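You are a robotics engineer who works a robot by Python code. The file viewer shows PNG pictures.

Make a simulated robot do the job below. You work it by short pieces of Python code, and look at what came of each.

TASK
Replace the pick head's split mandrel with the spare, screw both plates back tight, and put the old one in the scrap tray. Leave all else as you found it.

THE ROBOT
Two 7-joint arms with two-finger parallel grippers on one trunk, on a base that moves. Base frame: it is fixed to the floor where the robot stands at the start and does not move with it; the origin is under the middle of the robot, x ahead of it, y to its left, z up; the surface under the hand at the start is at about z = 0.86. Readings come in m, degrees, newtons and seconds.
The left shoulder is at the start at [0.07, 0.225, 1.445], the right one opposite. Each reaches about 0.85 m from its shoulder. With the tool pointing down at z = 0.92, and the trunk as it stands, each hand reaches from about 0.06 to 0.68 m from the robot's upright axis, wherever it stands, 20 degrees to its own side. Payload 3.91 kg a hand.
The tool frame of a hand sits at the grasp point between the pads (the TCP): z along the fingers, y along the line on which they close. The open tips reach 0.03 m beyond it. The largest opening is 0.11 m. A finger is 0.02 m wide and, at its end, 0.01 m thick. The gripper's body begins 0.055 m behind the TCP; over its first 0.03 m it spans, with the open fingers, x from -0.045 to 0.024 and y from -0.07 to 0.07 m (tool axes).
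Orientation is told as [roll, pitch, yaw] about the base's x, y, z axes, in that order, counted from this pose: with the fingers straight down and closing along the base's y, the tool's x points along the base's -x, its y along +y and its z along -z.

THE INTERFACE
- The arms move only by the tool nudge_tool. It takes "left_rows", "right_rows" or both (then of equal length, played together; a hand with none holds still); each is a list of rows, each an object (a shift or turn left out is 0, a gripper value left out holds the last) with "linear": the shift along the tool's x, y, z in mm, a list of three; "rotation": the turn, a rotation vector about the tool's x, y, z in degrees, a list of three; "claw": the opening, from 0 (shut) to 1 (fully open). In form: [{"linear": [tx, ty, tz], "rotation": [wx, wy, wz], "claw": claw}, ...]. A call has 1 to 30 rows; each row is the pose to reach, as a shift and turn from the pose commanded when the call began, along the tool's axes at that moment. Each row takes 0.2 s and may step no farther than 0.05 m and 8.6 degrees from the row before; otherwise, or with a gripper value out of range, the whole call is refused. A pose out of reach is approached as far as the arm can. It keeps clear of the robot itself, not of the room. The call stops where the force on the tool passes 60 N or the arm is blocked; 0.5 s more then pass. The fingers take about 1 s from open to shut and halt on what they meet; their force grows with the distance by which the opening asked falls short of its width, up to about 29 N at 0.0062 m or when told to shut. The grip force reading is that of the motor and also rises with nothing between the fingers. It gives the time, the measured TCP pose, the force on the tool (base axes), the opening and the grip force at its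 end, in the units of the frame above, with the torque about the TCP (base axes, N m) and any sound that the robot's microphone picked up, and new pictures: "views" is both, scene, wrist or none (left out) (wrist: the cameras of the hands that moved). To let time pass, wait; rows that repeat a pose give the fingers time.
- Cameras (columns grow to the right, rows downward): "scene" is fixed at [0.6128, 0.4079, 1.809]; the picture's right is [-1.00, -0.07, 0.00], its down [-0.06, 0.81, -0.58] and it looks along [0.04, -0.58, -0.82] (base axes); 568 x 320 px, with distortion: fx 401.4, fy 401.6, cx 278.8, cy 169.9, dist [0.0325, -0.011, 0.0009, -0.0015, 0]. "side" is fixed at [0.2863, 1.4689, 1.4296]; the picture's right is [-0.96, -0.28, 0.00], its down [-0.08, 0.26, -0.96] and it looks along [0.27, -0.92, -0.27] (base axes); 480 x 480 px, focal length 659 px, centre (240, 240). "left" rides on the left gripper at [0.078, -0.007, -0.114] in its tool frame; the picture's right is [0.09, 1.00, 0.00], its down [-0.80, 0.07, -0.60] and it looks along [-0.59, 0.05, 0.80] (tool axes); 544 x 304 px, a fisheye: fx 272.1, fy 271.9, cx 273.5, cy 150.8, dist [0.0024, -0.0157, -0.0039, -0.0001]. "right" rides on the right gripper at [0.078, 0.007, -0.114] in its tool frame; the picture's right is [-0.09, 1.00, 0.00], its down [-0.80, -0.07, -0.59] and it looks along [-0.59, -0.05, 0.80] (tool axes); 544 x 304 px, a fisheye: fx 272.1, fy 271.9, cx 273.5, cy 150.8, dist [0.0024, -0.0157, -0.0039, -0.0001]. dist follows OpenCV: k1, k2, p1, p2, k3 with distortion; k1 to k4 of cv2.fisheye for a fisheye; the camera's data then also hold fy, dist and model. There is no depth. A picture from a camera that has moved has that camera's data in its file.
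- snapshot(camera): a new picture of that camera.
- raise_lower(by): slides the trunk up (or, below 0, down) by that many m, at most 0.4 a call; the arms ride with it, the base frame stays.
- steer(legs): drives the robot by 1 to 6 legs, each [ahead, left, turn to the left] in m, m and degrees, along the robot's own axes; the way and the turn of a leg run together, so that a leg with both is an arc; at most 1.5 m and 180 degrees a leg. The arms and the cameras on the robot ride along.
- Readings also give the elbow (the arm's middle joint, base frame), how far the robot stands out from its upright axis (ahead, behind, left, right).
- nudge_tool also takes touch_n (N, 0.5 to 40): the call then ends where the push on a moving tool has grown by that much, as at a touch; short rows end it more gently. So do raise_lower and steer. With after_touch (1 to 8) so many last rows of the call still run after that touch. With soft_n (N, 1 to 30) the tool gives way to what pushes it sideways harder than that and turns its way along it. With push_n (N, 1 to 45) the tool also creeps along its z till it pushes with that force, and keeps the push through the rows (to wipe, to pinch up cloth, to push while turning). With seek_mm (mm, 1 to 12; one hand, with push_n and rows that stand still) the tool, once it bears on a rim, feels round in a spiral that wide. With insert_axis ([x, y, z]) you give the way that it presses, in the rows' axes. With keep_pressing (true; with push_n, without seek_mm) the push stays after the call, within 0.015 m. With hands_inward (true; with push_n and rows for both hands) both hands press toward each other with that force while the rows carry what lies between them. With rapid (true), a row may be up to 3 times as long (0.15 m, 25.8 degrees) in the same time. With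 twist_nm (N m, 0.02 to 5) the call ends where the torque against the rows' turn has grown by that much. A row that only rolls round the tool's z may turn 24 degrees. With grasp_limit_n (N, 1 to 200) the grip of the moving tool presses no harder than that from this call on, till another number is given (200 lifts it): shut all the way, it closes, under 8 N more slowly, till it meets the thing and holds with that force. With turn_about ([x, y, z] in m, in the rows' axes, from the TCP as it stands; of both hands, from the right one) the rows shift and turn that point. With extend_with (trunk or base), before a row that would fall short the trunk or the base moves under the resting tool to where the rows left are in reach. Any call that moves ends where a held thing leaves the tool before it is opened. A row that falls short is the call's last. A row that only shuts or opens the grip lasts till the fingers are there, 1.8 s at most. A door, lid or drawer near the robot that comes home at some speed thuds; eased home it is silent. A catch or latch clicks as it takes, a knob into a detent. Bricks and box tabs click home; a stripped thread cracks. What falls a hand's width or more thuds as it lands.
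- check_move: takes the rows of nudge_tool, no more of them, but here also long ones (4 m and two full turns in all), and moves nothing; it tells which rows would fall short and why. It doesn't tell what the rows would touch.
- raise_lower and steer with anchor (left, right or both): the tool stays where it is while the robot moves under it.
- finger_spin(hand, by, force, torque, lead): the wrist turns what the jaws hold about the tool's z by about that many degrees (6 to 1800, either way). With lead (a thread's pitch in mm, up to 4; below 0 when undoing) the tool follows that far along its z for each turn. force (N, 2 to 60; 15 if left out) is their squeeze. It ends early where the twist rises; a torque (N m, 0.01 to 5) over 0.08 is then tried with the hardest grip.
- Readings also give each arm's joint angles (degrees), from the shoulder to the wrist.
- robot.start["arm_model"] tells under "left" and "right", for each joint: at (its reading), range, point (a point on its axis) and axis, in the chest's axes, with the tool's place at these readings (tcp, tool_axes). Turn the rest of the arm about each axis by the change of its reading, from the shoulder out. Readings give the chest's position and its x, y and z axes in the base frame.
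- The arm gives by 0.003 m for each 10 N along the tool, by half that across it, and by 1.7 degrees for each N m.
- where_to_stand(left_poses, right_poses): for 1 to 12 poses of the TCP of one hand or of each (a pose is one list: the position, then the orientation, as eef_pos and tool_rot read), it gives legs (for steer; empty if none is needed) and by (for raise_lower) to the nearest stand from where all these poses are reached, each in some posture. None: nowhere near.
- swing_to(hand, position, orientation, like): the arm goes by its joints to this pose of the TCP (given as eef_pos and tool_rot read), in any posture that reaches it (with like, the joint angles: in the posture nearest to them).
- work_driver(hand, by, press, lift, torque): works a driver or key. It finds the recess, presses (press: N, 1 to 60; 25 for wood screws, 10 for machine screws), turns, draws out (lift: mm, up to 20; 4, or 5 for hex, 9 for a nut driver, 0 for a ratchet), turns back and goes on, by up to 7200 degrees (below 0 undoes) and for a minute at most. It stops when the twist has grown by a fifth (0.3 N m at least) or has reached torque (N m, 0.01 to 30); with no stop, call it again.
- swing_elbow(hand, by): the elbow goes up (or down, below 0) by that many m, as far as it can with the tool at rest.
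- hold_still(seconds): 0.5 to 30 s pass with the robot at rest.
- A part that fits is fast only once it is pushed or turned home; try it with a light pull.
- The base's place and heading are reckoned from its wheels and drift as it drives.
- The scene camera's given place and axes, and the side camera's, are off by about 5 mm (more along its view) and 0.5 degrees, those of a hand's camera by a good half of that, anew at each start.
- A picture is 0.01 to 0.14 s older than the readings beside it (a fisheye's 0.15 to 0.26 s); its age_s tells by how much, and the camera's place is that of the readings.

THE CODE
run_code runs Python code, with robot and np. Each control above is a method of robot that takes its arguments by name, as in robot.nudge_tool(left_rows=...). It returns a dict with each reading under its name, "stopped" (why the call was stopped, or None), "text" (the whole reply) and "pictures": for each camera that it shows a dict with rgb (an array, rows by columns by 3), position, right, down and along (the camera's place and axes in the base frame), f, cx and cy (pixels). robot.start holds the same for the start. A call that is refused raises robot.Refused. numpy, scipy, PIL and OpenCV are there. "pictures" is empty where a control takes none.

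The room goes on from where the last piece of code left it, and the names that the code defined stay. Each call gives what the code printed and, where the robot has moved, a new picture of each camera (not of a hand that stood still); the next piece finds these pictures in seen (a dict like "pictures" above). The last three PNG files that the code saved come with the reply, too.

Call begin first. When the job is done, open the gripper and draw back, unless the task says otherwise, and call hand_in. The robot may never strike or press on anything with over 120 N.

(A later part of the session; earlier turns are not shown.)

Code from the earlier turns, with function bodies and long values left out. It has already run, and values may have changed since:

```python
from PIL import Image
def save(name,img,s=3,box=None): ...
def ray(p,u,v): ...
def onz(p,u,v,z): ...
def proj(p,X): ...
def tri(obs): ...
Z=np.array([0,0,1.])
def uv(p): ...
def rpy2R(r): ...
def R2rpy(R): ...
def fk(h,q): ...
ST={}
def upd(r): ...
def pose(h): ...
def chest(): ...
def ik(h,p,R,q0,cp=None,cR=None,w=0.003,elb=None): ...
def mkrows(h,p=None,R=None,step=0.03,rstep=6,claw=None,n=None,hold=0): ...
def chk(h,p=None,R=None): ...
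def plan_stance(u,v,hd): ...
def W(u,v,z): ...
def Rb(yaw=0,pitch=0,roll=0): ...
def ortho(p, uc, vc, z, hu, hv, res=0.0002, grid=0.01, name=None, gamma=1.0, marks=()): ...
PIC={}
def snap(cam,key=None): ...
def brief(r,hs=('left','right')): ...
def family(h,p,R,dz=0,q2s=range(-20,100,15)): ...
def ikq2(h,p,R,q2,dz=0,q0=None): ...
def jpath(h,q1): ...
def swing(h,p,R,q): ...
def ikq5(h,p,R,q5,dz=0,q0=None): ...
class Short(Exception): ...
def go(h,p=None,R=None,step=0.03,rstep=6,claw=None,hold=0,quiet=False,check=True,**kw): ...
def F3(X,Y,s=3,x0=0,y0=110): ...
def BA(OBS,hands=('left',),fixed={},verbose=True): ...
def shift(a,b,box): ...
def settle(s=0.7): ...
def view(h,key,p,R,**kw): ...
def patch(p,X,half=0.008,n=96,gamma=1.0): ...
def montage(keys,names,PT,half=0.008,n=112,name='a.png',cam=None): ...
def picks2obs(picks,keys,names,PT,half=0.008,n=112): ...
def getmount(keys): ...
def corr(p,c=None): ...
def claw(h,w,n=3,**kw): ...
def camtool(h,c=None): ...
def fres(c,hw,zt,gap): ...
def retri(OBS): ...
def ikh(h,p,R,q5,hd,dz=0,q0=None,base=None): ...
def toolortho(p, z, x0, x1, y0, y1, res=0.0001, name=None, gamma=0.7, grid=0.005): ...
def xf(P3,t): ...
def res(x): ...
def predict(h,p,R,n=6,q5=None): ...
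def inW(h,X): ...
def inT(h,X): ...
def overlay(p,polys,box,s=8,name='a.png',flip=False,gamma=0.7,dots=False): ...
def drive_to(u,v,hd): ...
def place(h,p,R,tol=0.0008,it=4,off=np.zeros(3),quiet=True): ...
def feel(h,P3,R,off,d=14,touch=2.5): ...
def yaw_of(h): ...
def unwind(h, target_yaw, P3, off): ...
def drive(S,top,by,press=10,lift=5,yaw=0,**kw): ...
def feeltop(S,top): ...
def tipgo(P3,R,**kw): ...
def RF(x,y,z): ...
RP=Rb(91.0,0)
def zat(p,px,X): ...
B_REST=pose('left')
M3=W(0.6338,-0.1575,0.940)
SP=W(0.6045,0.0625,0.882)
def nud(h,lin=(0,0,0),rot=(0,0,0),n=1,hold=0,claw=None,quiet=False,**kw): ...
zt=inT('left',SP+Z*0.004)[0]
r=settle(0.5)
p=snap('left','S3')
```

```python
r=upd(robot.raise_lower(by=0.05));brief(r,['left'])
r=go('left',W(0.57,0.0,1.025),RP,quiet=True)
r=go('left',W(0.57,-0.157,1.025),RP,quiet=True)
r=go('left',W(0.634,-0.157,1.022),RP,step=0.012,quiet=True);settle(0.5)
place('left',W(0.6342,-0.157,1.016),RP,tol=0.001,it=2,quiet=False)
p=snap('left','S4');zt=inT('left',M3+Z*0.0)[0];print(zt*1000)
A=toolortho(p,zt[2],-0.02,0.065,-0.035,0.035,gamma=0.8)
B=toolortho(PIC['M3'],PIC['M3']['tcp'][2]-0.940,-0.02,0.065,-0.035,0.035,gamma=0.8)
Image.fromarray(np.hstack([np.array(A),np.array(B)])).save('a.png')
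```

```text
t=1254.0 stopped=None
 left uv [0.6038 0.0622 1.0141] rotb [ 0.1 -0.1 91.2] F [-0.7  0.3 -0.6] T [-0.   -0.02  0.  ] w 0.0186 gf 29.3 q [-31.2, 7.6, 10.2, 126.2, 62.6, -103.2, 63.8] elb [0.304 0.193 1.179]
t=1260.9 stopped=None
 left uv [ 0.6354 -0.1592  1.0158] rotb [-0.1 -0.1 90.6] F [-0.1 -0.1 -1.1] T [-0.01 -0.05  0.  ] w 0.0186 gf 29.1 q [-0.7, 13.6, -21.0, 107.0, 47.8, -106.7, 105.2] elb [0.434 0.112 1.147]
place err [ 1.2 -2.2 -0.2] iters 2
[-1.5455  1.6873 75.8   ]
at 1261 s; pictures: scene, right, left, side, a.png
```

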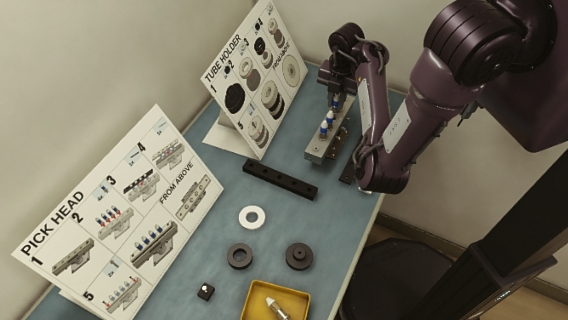

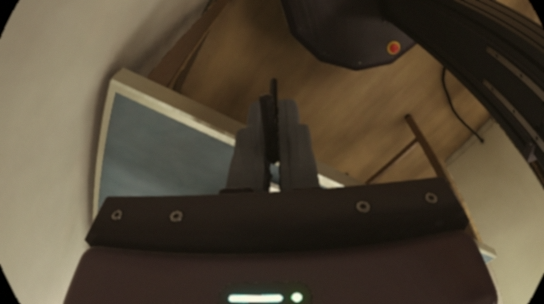

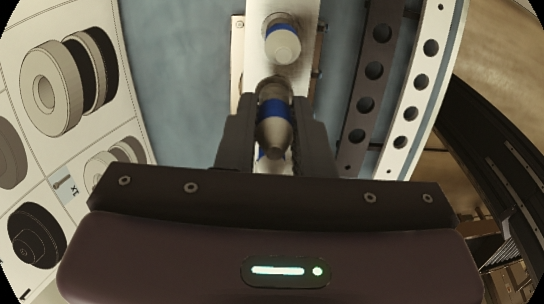

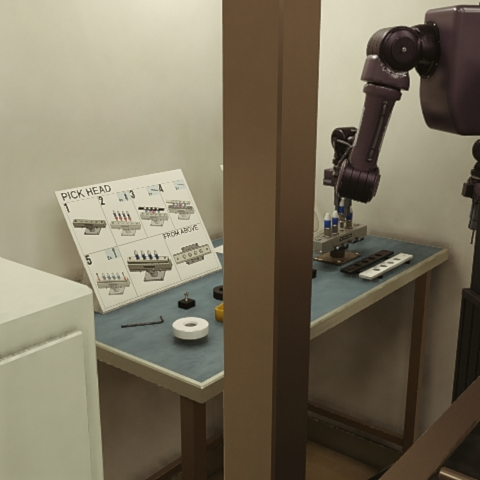

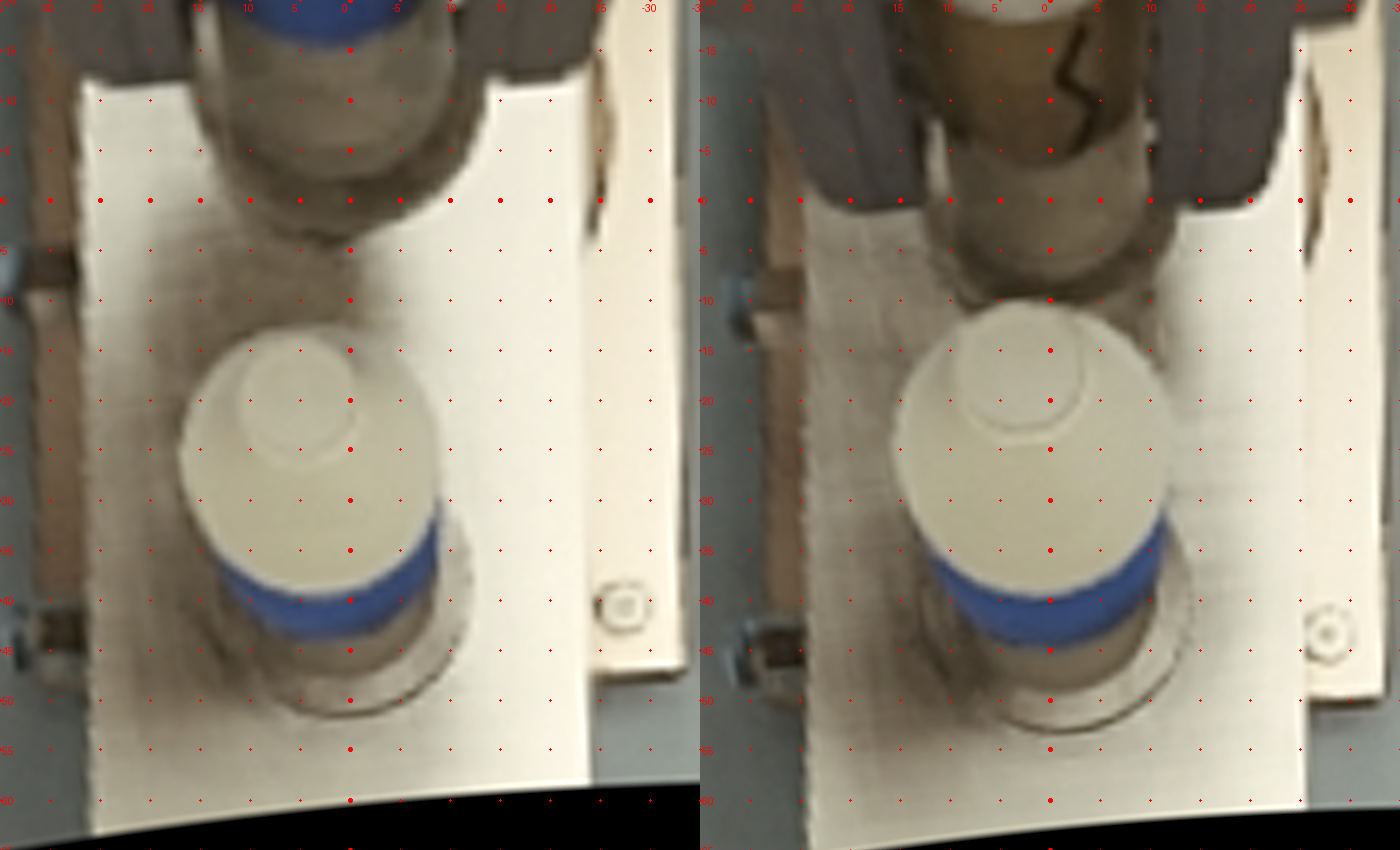

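```python
nud('left',(-1.2,1.7,5),n=3,quiet=True);settle(0.5)
p=snap('left','S5');zt=inT('left',M3+Z*0.0)[0];print(zt*1000)
A=toolortho(p,zt[2],-0.02,0.065,-0.035,0.035,gamma=0.8)
Image.fromarray(np.hstack([np.array(A),np.array(B)])).save('a.png')
```

```text
[ 0.2313 -1.5646 69.5025]
at 1262 s; pictures: scene, left, side, a.png
```

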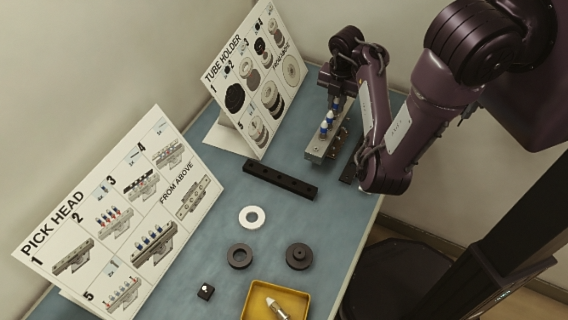

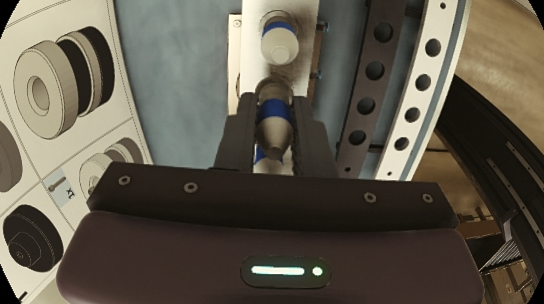

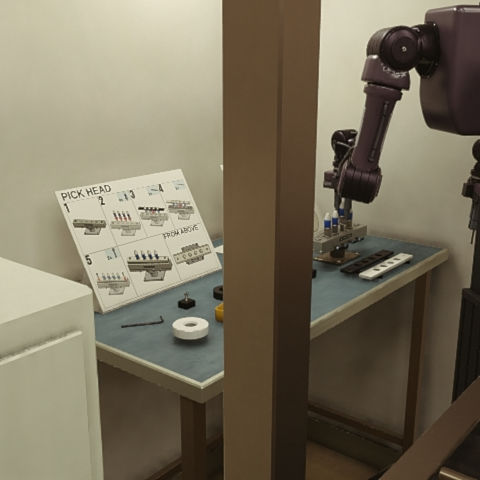

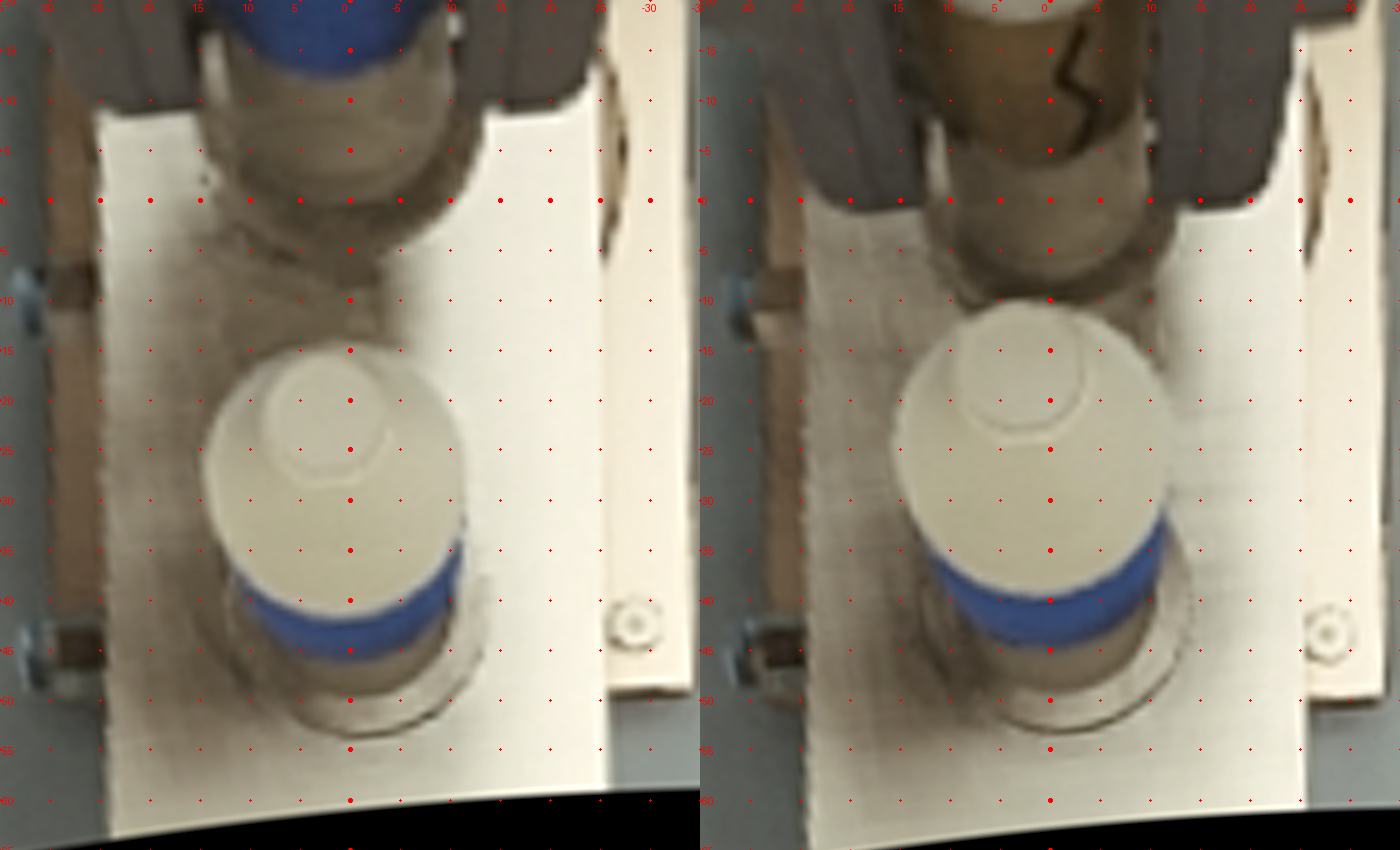

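```python
nud('left',(0.8,0,0),quiet=True)
r=nud('left',(0,0,24),n=30,touch_n=4,quiet=True);r=settle();brief(r,['left'])
p=snap('left','S6');zt=inT('left',M3+Z*0.0)[0];print(zt*1000)
A=toolortho(p,zt[2],-0.02,0.065,-0.035,0.035,gamma=0.8)
Image.fromarray(np.hstack([np.array(A),np.array(B)])).save('a.png')
```

```text
t=1264.7 stopped=stopped in row 6 (left hand): the force on the tool changed by as much as was asked; the commanded pose now lies on the row's line, as far along as the tool got
 left uv [ 0.633  -0.1584  1.0057] rotb [ 0.  -0.3 90.5] F [-0.4  1.8 -1.5] T [ 0.09 -0.03  0.03] w 0.0186 gf 28.5 q [-1.2, 12.7, -20.9, 105.9, 48.0, -105.2, 104.6] elb [0.427 0.114 1.146]
  >> stopped in row 6 (left hand): the force on the tool changed by as much as was asked; the commanded pose now lies on the row's line, as far along as the tool got
t=1265.4 stopped=None
 left uv [ 0.6331 -0.1585  1.0058] rotb [ 0.  -0.3 90.5] F [-1.   2.  -0.1] T [ 0.13  0.03 -0.01] w 0.0186 gf 28.6 q [-1.2, 12.7, -20.8, 105.8, 48.0, -105.2, 104.6] elb [0.431 0.113 1.149]
[-0.6453 -0.6827 65.8043]
at 1265 s; pictures: scene, side, a.png
```

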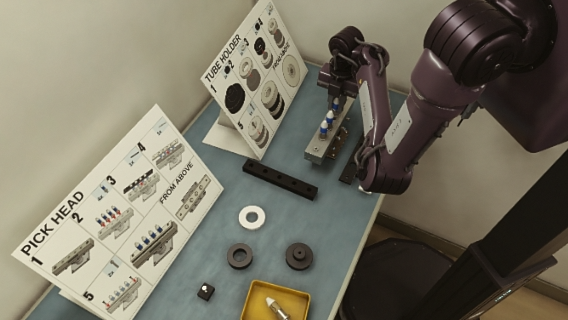

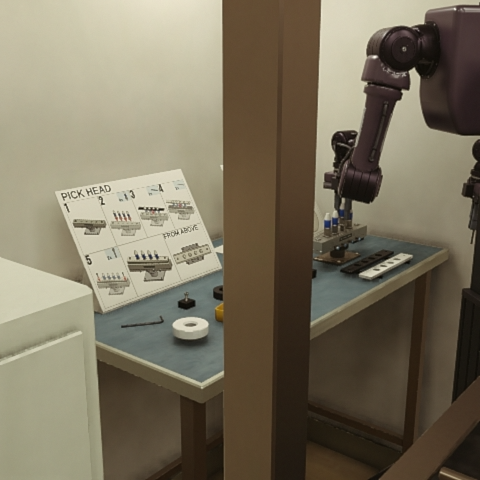

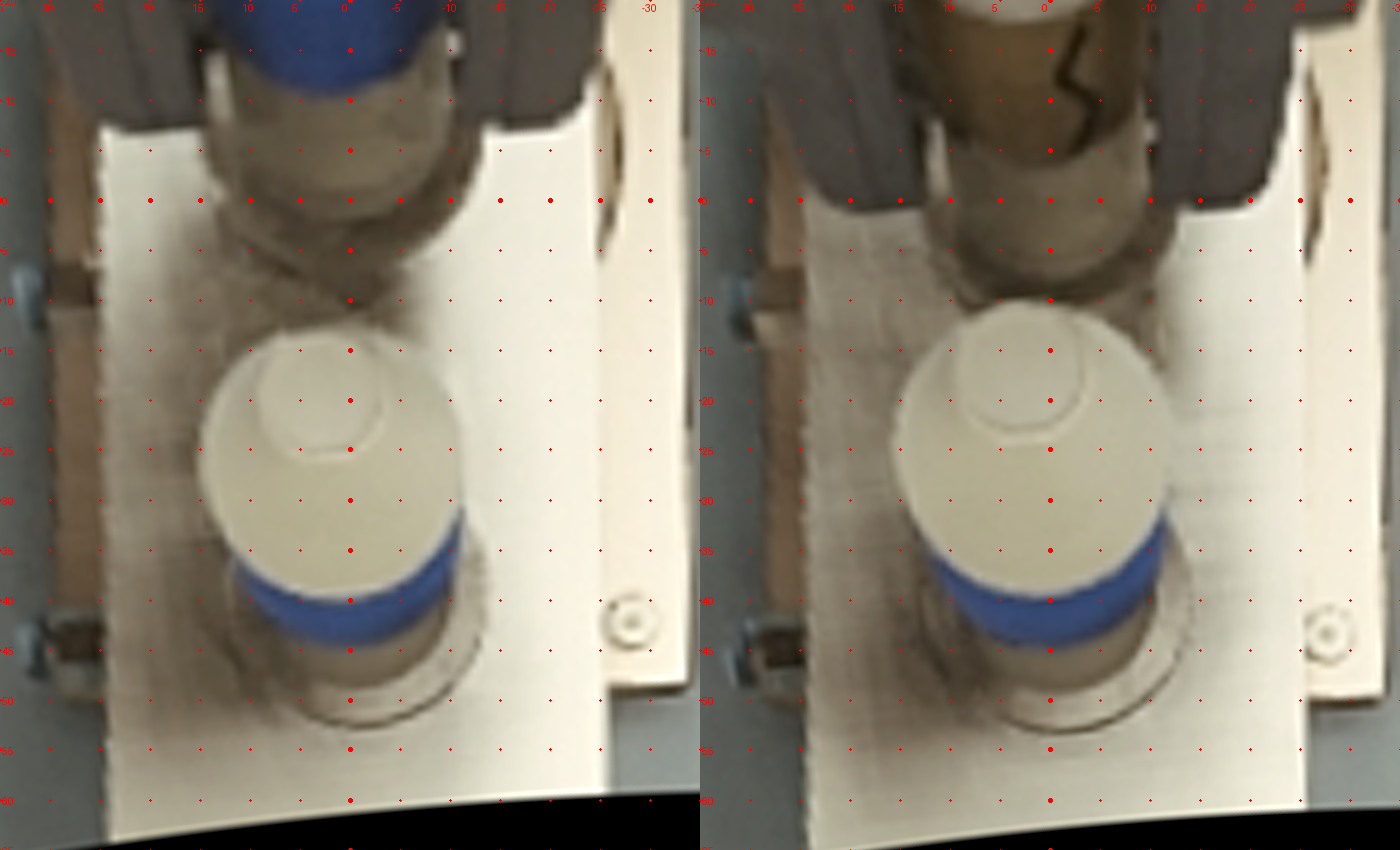

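```python
nud('left',(-0.9,0.3,-0.3),quiet=True);r=settle(0.5);brief(r,['left'])
r=nud('left',(0,0,20),n=28,touch_n=5,quiet=True);r=settle();brief(r,['left'])
```

```text
t=1266.5 stopped=None
 left uv [ 0.6351 -0.1585  1.0051] rotb [ 0.  -0.1 90.5] F [ 0.5 -0.1 -0.7] T [0.01 0.   0.  ] w 0.0186 gf 28.8 q [-1.5, 12.5, -20.5, 106.0, 48.1, -104.9, 104.2] elb [0.426 0.111 1.149]
t=1272.4 stopped=stopped in row 27 (left hand): the force on the tool changed by as much as was asked; the commanded pose now lies on the row's line, as far along as the tool got
 left uv [ 0.6335 -0.1574  0.9891] rotb [-0.1 -0.1 90.5] F [-0.1 -0.4 -0.9] T [0.01 0.   0.02] w 0.0186 gf 28.8 q [-2.4, 10.4, -19.3, 103.8, 48.3, -101.9, 102.3] elb [0.416 0.106 1.146]
  >> stopped in row 27 (left hand): the force on the tool changed by as much as was asked; the commanded pose now lies on the row's line, as far along as the tool got
t=1273.1 stopped=None
 left uv [ 0.6335 -0.1573  0.9892] rotb [ 0.  -0.1 90.5] F [-1.2  0.2 -2.3] T [-0.02 -0.01 -0.01] w 0.0186 gf 28.9 q [-2.4, 10.4, -19.2, 103.8, 48.3, -101.9, 102.3] elb [0.418 0.104 1.146]
at 1273 s; pictures: scene, left, side
```

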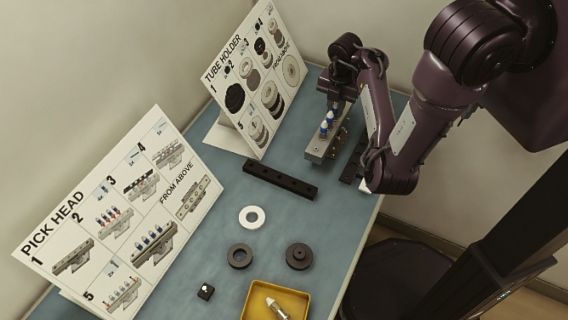

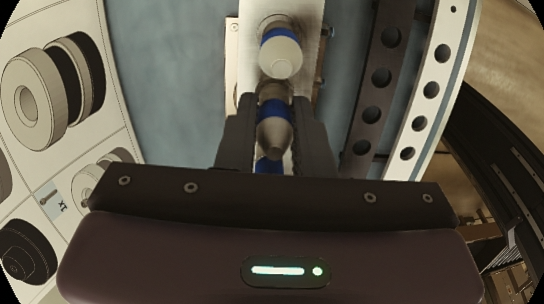

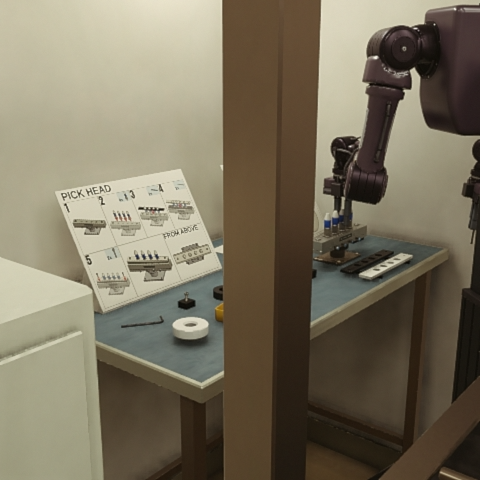

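```python
r=nud('left',(0,0,4),n=8,touch_n=9,quiet=True);r=settle(0.5)
claw('left',0.034);settle(0.5)
nud('left',(0,0,-58),n=8,quiet=True)
r=go('left',W(0.59,-0.15,1.045),RP,quiet=True)
claw('left',0.10)
r=go('left',W(0.57,-0.15,1.03),Rb(20,-5),quiet=True)
p=view('left','S7',W(0.56,-0.155,1.0),Rb(-15,-25))
save('a.png',p['rgb'][::-1,::-1],4,(90,120,460,304))
```

```text
t=1275.4 stopped=stopped in row 8 (left hand): the force on the tool changed by as much as was asked; the commanded pose now lies on the row's line, as far along as the tool got
 left uv [ 0.6338 -0.1571  0.9891] rotb [ 0.1 -0.1 90.5] F [-0.6 -0.5 -0.8] T [-0.04  0.02  0.02] w 0.0186 gf 29.1 q [-2.4, 10.3, -19.0, 103.7, 48.2, -102.0, 102.1] elb [0.419 0.105 1.142]
  >> stopped in row 8 (left hand): the force on the tool changed by as much as was asked; the commanded pose now lies on the row's line, as far along as the tool got
t=1286.6 stopped=None
 left uv [ 0.5578 -0.1555  1.0011] rotb [  0.1 -25.1 -14.8] F [-0.7  0.8  0.2] T [0.02 0.01 0.  ] w 0.1001 gf 0.1 q [-0.9, 44.1, -54.3, 123.2, 17.0, -83.1, 70.9] elb [0.513 0.219 1.215]
at 1287 s; pictures: scene, left, side, a.png
```

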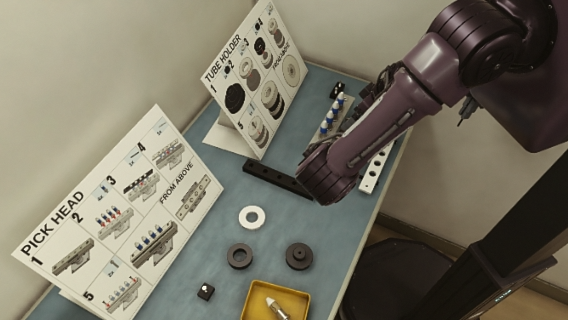

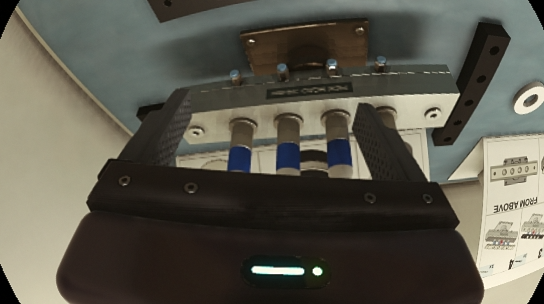

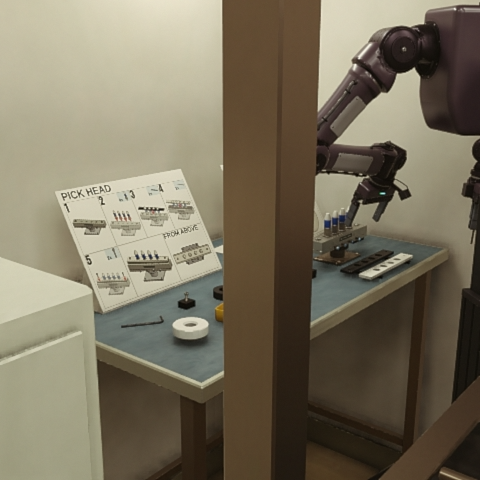

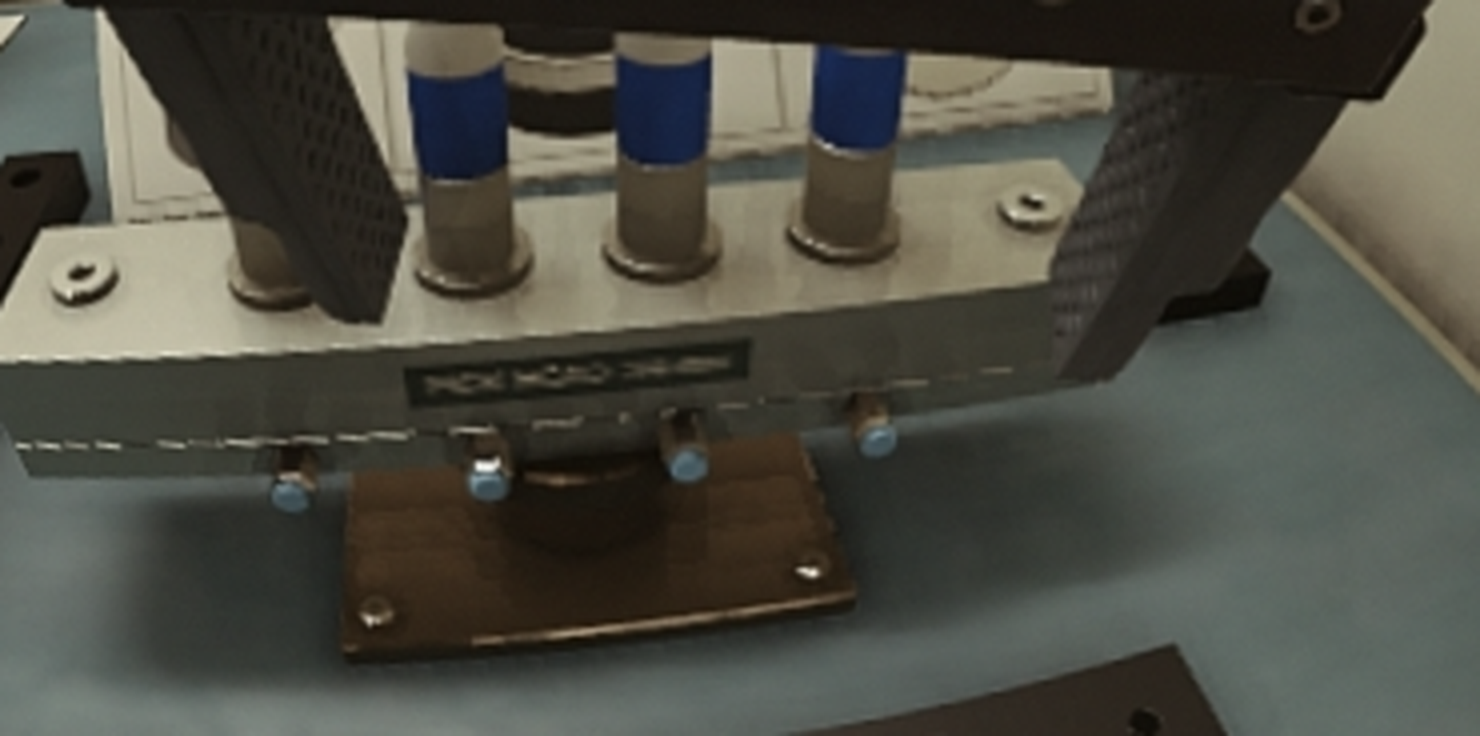

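```python
r=go('left',W(0.56,-0.15,1.02),Rb(25,0),quiet=True)
claw('left',0.044)
r=go('left',W(0.535,-0.138,0.98),RP)
r=go('left',B_REST[0]+Z*0.025,RP,quiet=True)
place('left',B_REST[0]+Z*0.012,RP,tol=0.0012,it=2,quiet=False)
def cmp(p,q,zworld,x0=-0.035,x1=0.065,hy=0.03,gamma=0.45,name='a.png'):
    A=toolortho(p,p['tcp'][2]-zworld,x0,x1,-hy,hy,gamma=gamma);B=toolortho(q,q['tcp'][2]-zworld,x0,x1,-hy,hy,gamma=gamma)
    Image.fromarray(np.hstack([np.array(A),np.array(B)])).save(name)
p=snap('left','BR3');cmp(p,PIC['BR1'],0.876)
```

```text
t=1293.8 stopped=None
 left uv [ 0.5342 -0.1378  0.9785] rotb [-0.2  0.  91.1] F [-0.5 -0.3  0.2] T [-0.01 -0.   -0.03] w 0.0443 gf 0.1 q [-14.3, 16.7, -31.7, 115.8, 52.0, -97.6, 113.9] elb [0.388 0.165 1.156]
t=1295.9 stopped=None
 left uv [ 0.5318 -0.1382  0.9095] rotb [-0.2 -0.1 90.9] F [-0.2  0.2  0.5] T [-0.01  0.01  0.  ] w 0.0443 gf 0.0 q [-19.0, 1.9, -21.5, 103.7, 48.6, -82.9, 103.2] elb [0.322 0.124 1.153]
place err [ 0.4 -0.2 -0.2] iters 1
at 1296 s; pictures: scene, left, side, a.png
```

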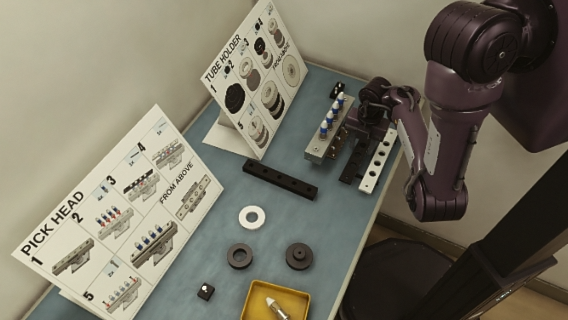

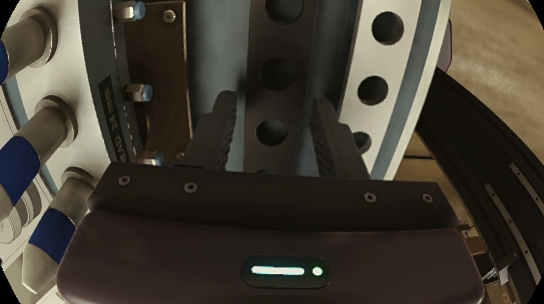

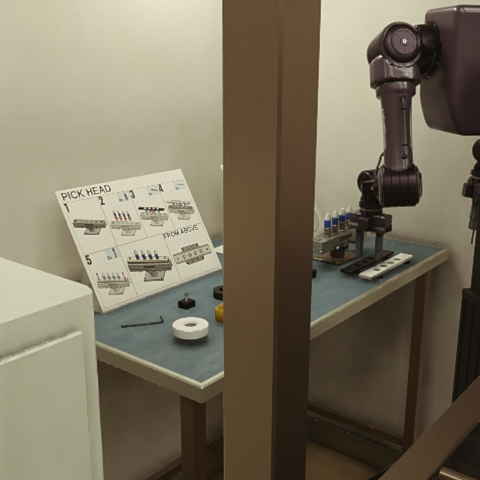

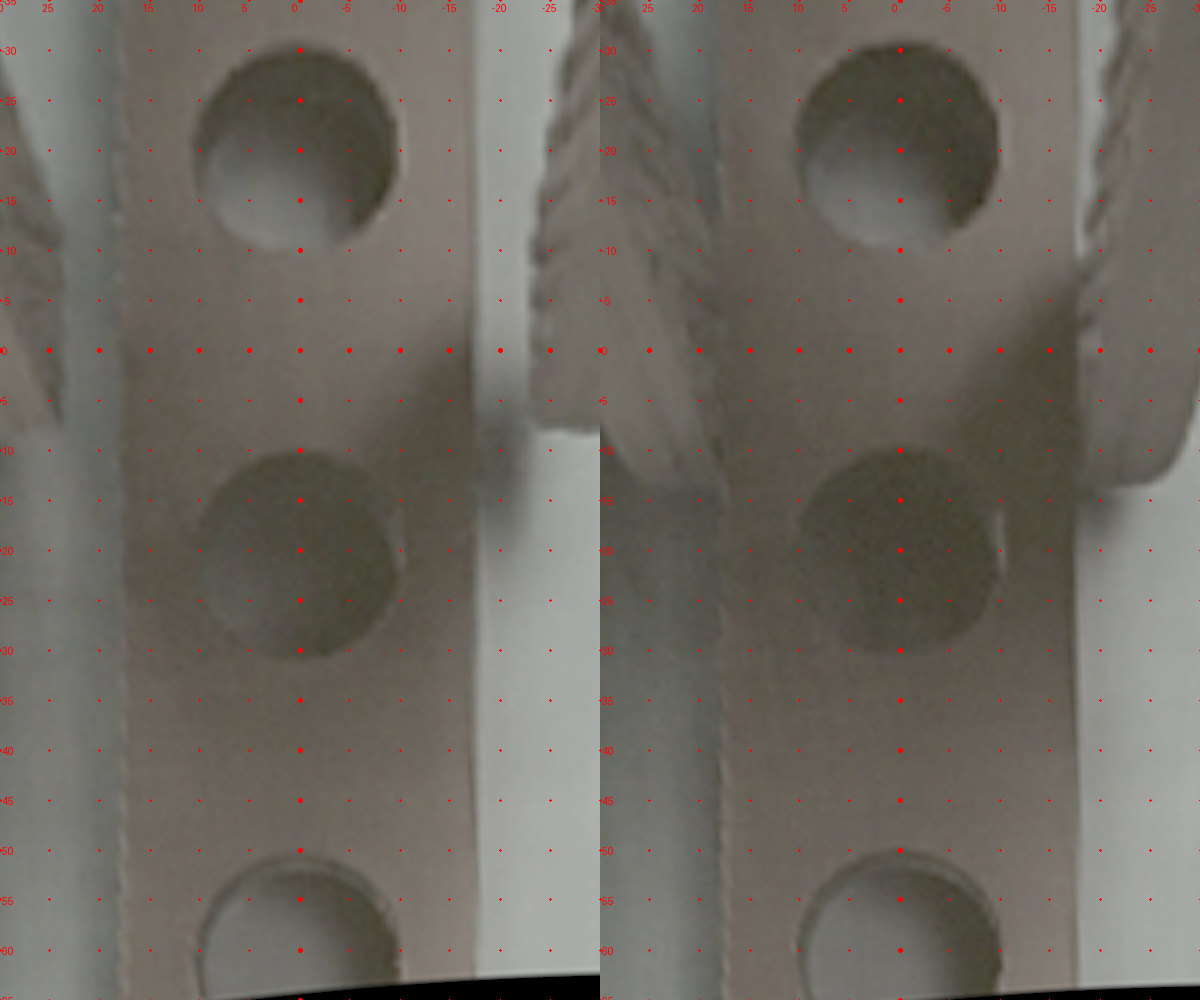

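```python
nud('left',(0.4,0.2,11.8),n=4,quiet=True);r=settle(0.5);brief(r,['left'])
claw('left',0.039);r=claw('left',0.0,n=3);r=settle();brief(r,['left'])
nud('left',(0,0,-25),n=6,quiet=True)
r=go('left',W(0.535,-0.138,1.0),RP,step=0.015,quiet=True)
r=go('left',W(0.58,-0.138,1.046),RP,step=0.015,quiet=True)
r=go('left',W(0.6342,-0.1375,1.047),RP,step=0.012,quiet=True)
place('left',W(0.6342,-0.1375,1.044),RP,tol=0.001,it=2,quiet=False)
p=snap('left','BP0')
cmp(p,PIC['B7'],1.006,gamma=0.8)
save('b.png',snap('side')['rgb'][180:270,305:385],8)
```

```text
t=1298.1 stopped=None
 left uv [ 0.5335 -0.1386  0.8972] rotb [-0.2 -0.1 90.9] F [-0.5 -1.   0.6] T [ 0.02 -0.02  0.03] w 0.0443 gf 0.2 q [-19.2, -0.6, -19.3, 101.5, 46.9, -80.6, 102.1] elb [0.313 0.119 1.153]
t=1301.2 stopped=None
 left uv [ 0.5334 -0.1383  0.8976] rotb [ 0.1 -0.1 90.9] F [0.1 0.5 0.2] T [-0.08  0.01  0.03] w 0.0357 gf 29.1 q [-18.9, -0.4, -19.5, 101.4, 47.2, -80.9, 102.2] elb [0.317 0.115 1.151]
t=1310.0 stopped=None
 left uv [ 0.6349 -0.1386  1.0448] rotb [ 0.2  0.  90.8] F [-0.5 -0.1 -2.2] T [-0.04 -0.01  0.  ] w 0.0357 gf 28.9 q [-1.7, 18.8, -20.9, 113.5, 49.8, -112.4, 105.2] elb [0.45  0.135 1.156]
place err [ 0.7 -1.1  0.8] iters 2
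at 1310 s; pictures: scene, left, side, a.png, b.png
```

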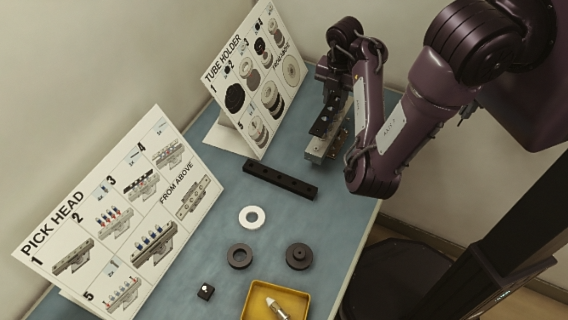

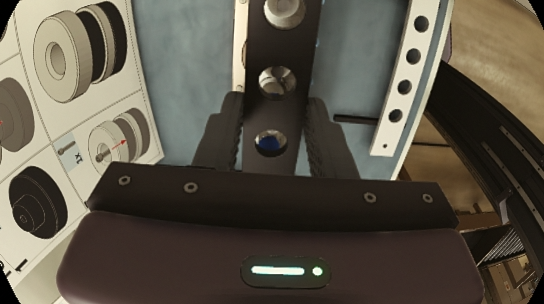

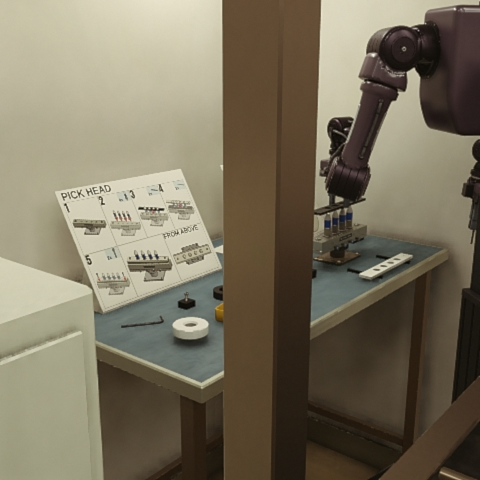

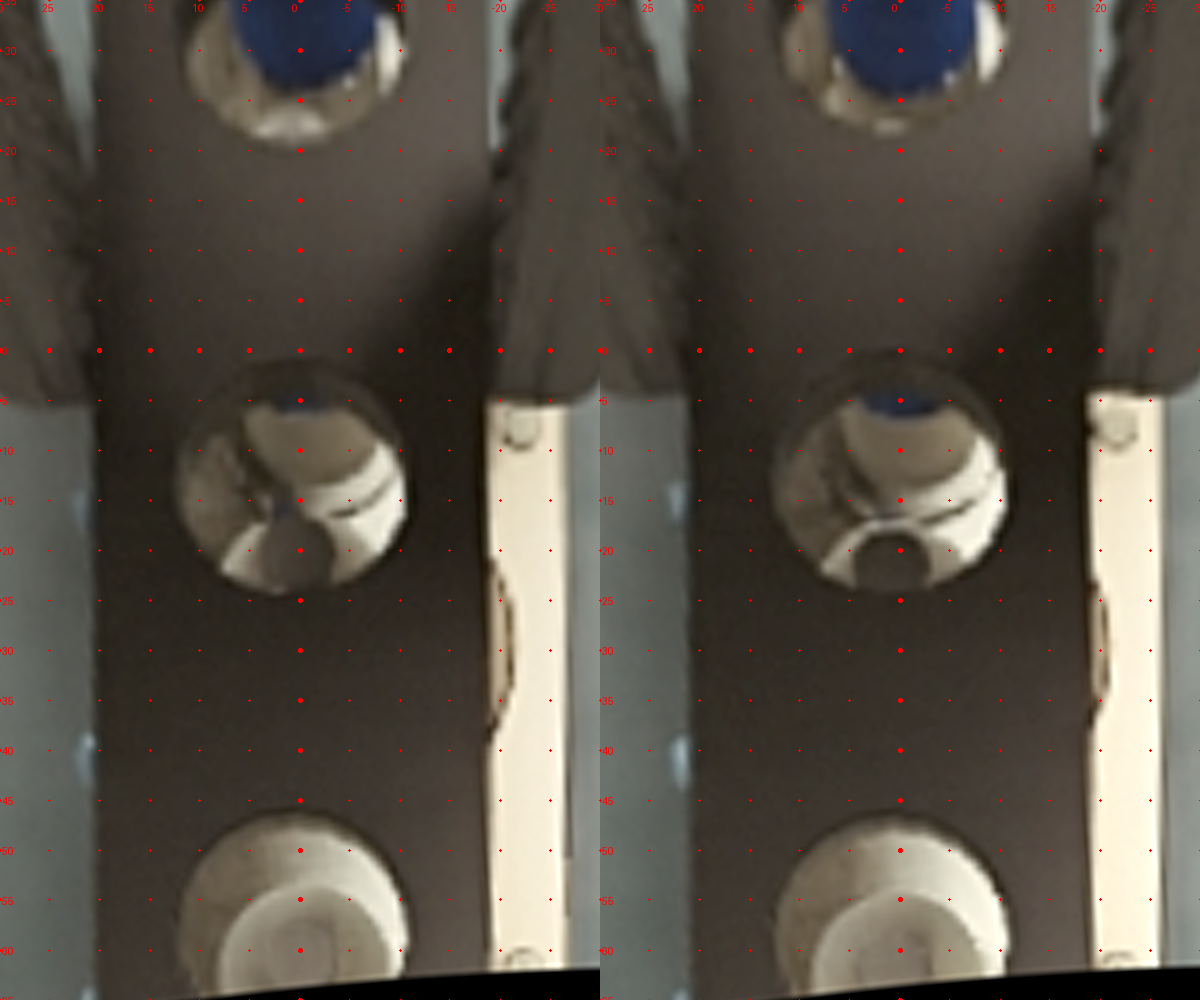

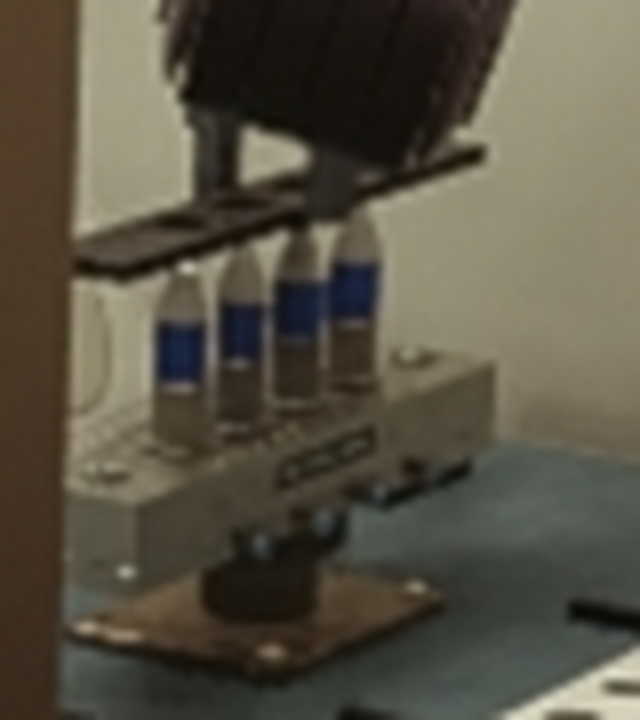

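```python
def lower_plate(zt,maxstep=18):
    for k in range(8):
        rem=(pose('left')[0][2]-zt)*1000+2.5
        d=min(maxstep,rem)
        r=nud('left',(0,0,d),n=int(max(6,d*0.9)),touch_n=4,quiet=True);st=r['stopped']
        r=settle(0.8);brief(r,['left'])
        if st or d==rem: break
    return st
st=lower_plate(0.9735)
p=snap('left','BP1');cmp(p,PIC['B2'],0.952,gamma=0.6)
save('b.png',snap('side')['rgb'][180:270,305:385],8)
```

```text
t=1314.3 stopped=None
 left uv [ 0.6343 -0.1376  1.0289] rotb [ 0.2  0.  90.8] F [-1.3 -0.6 -2.1] T [-0.04  0.01 -0.02] w 0.0357 gf 29.0 q [-2.7, 16.8, -20.1, 111.2, 50.4, -109.5, 103.2] elb [0.436 0.131 1.153]
t=1318.8 stopped=None
 left uv [ 0.6327 -0.1396  1.0086] rotb [ 0.2  0.  90.8] F [-0.2  1.1 -1.4] T [-0.01 -0.    0.06] w 0.0357 gf 28.9 q [-3.6, 14.4, -19.2, 108.6, 50.9, -106.1, 101.2] elb [0.426 0.124 1.145]
t=1323.0 stopped=None
 left uv [ 0.6331 -0.14    0.9906] rotb [ 0.2  0.  90.9] F [ 0.1  0.6 -0.8] T [0.02 0.01 0.01] w 0.0357 gf 29.6 q [-4.3, 11.6, -17.9, 105.6, 51.2, -102.6, 98.9] elb [0.413 0.118 1.146]
t=1327.3 stopped=None
 left uv [ 0.6344 -0.1386  0.975 ] rotb [ 0.  -0.1 91.1] F [-0.6  0.6  1.2] T [-0.1   0.05 -0.04] w 0.0357 gf 29.1 q [-5.1, 9.0, -16.2, 103.3, 51.3, -99.1, 96.8] elb [0.4   0.11  1.141]
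t=1328.5 stopped=stopped in row 4 (left hand): the force on the tool changed by as much as was asked; the commanded pose now lies on the row's line, as far along as the tool got
 left uv [ 0.6345 -0.1391  0.975 ] rotb [ 0.1 -0.1 91.1] F [-1.2  0.7 -0.7] T [-0.11  0.06  0.05] w 0.0357 gf 28.8 q [-5.0, 9.0, -16.3, 103.2, 51.3, -99.2, 96.9] elb [0.406 0.112 1.143]
  >> stopped in row 4 (left hand): the force on the tool changed by as much as was asked; the commanded pose now lies on the row's line, as far along as the tool got
t=1329.3 stopped=None
 left uv [ 0.6345 -0.1392  0.975 ] rotb [ 0.1 -0.1 91.1] F [-3.5  0.9 -0.7] T [0.02 0.11 0.03] w 0.0357 gf 29.0 q [-4.9, 8.9, -16.3, 103.1, 51.3, -99.2, 96.9] elb [0.406 0.112 1.143]
at 1329 s; pictures: scene, left, side, a.png, b.png
```

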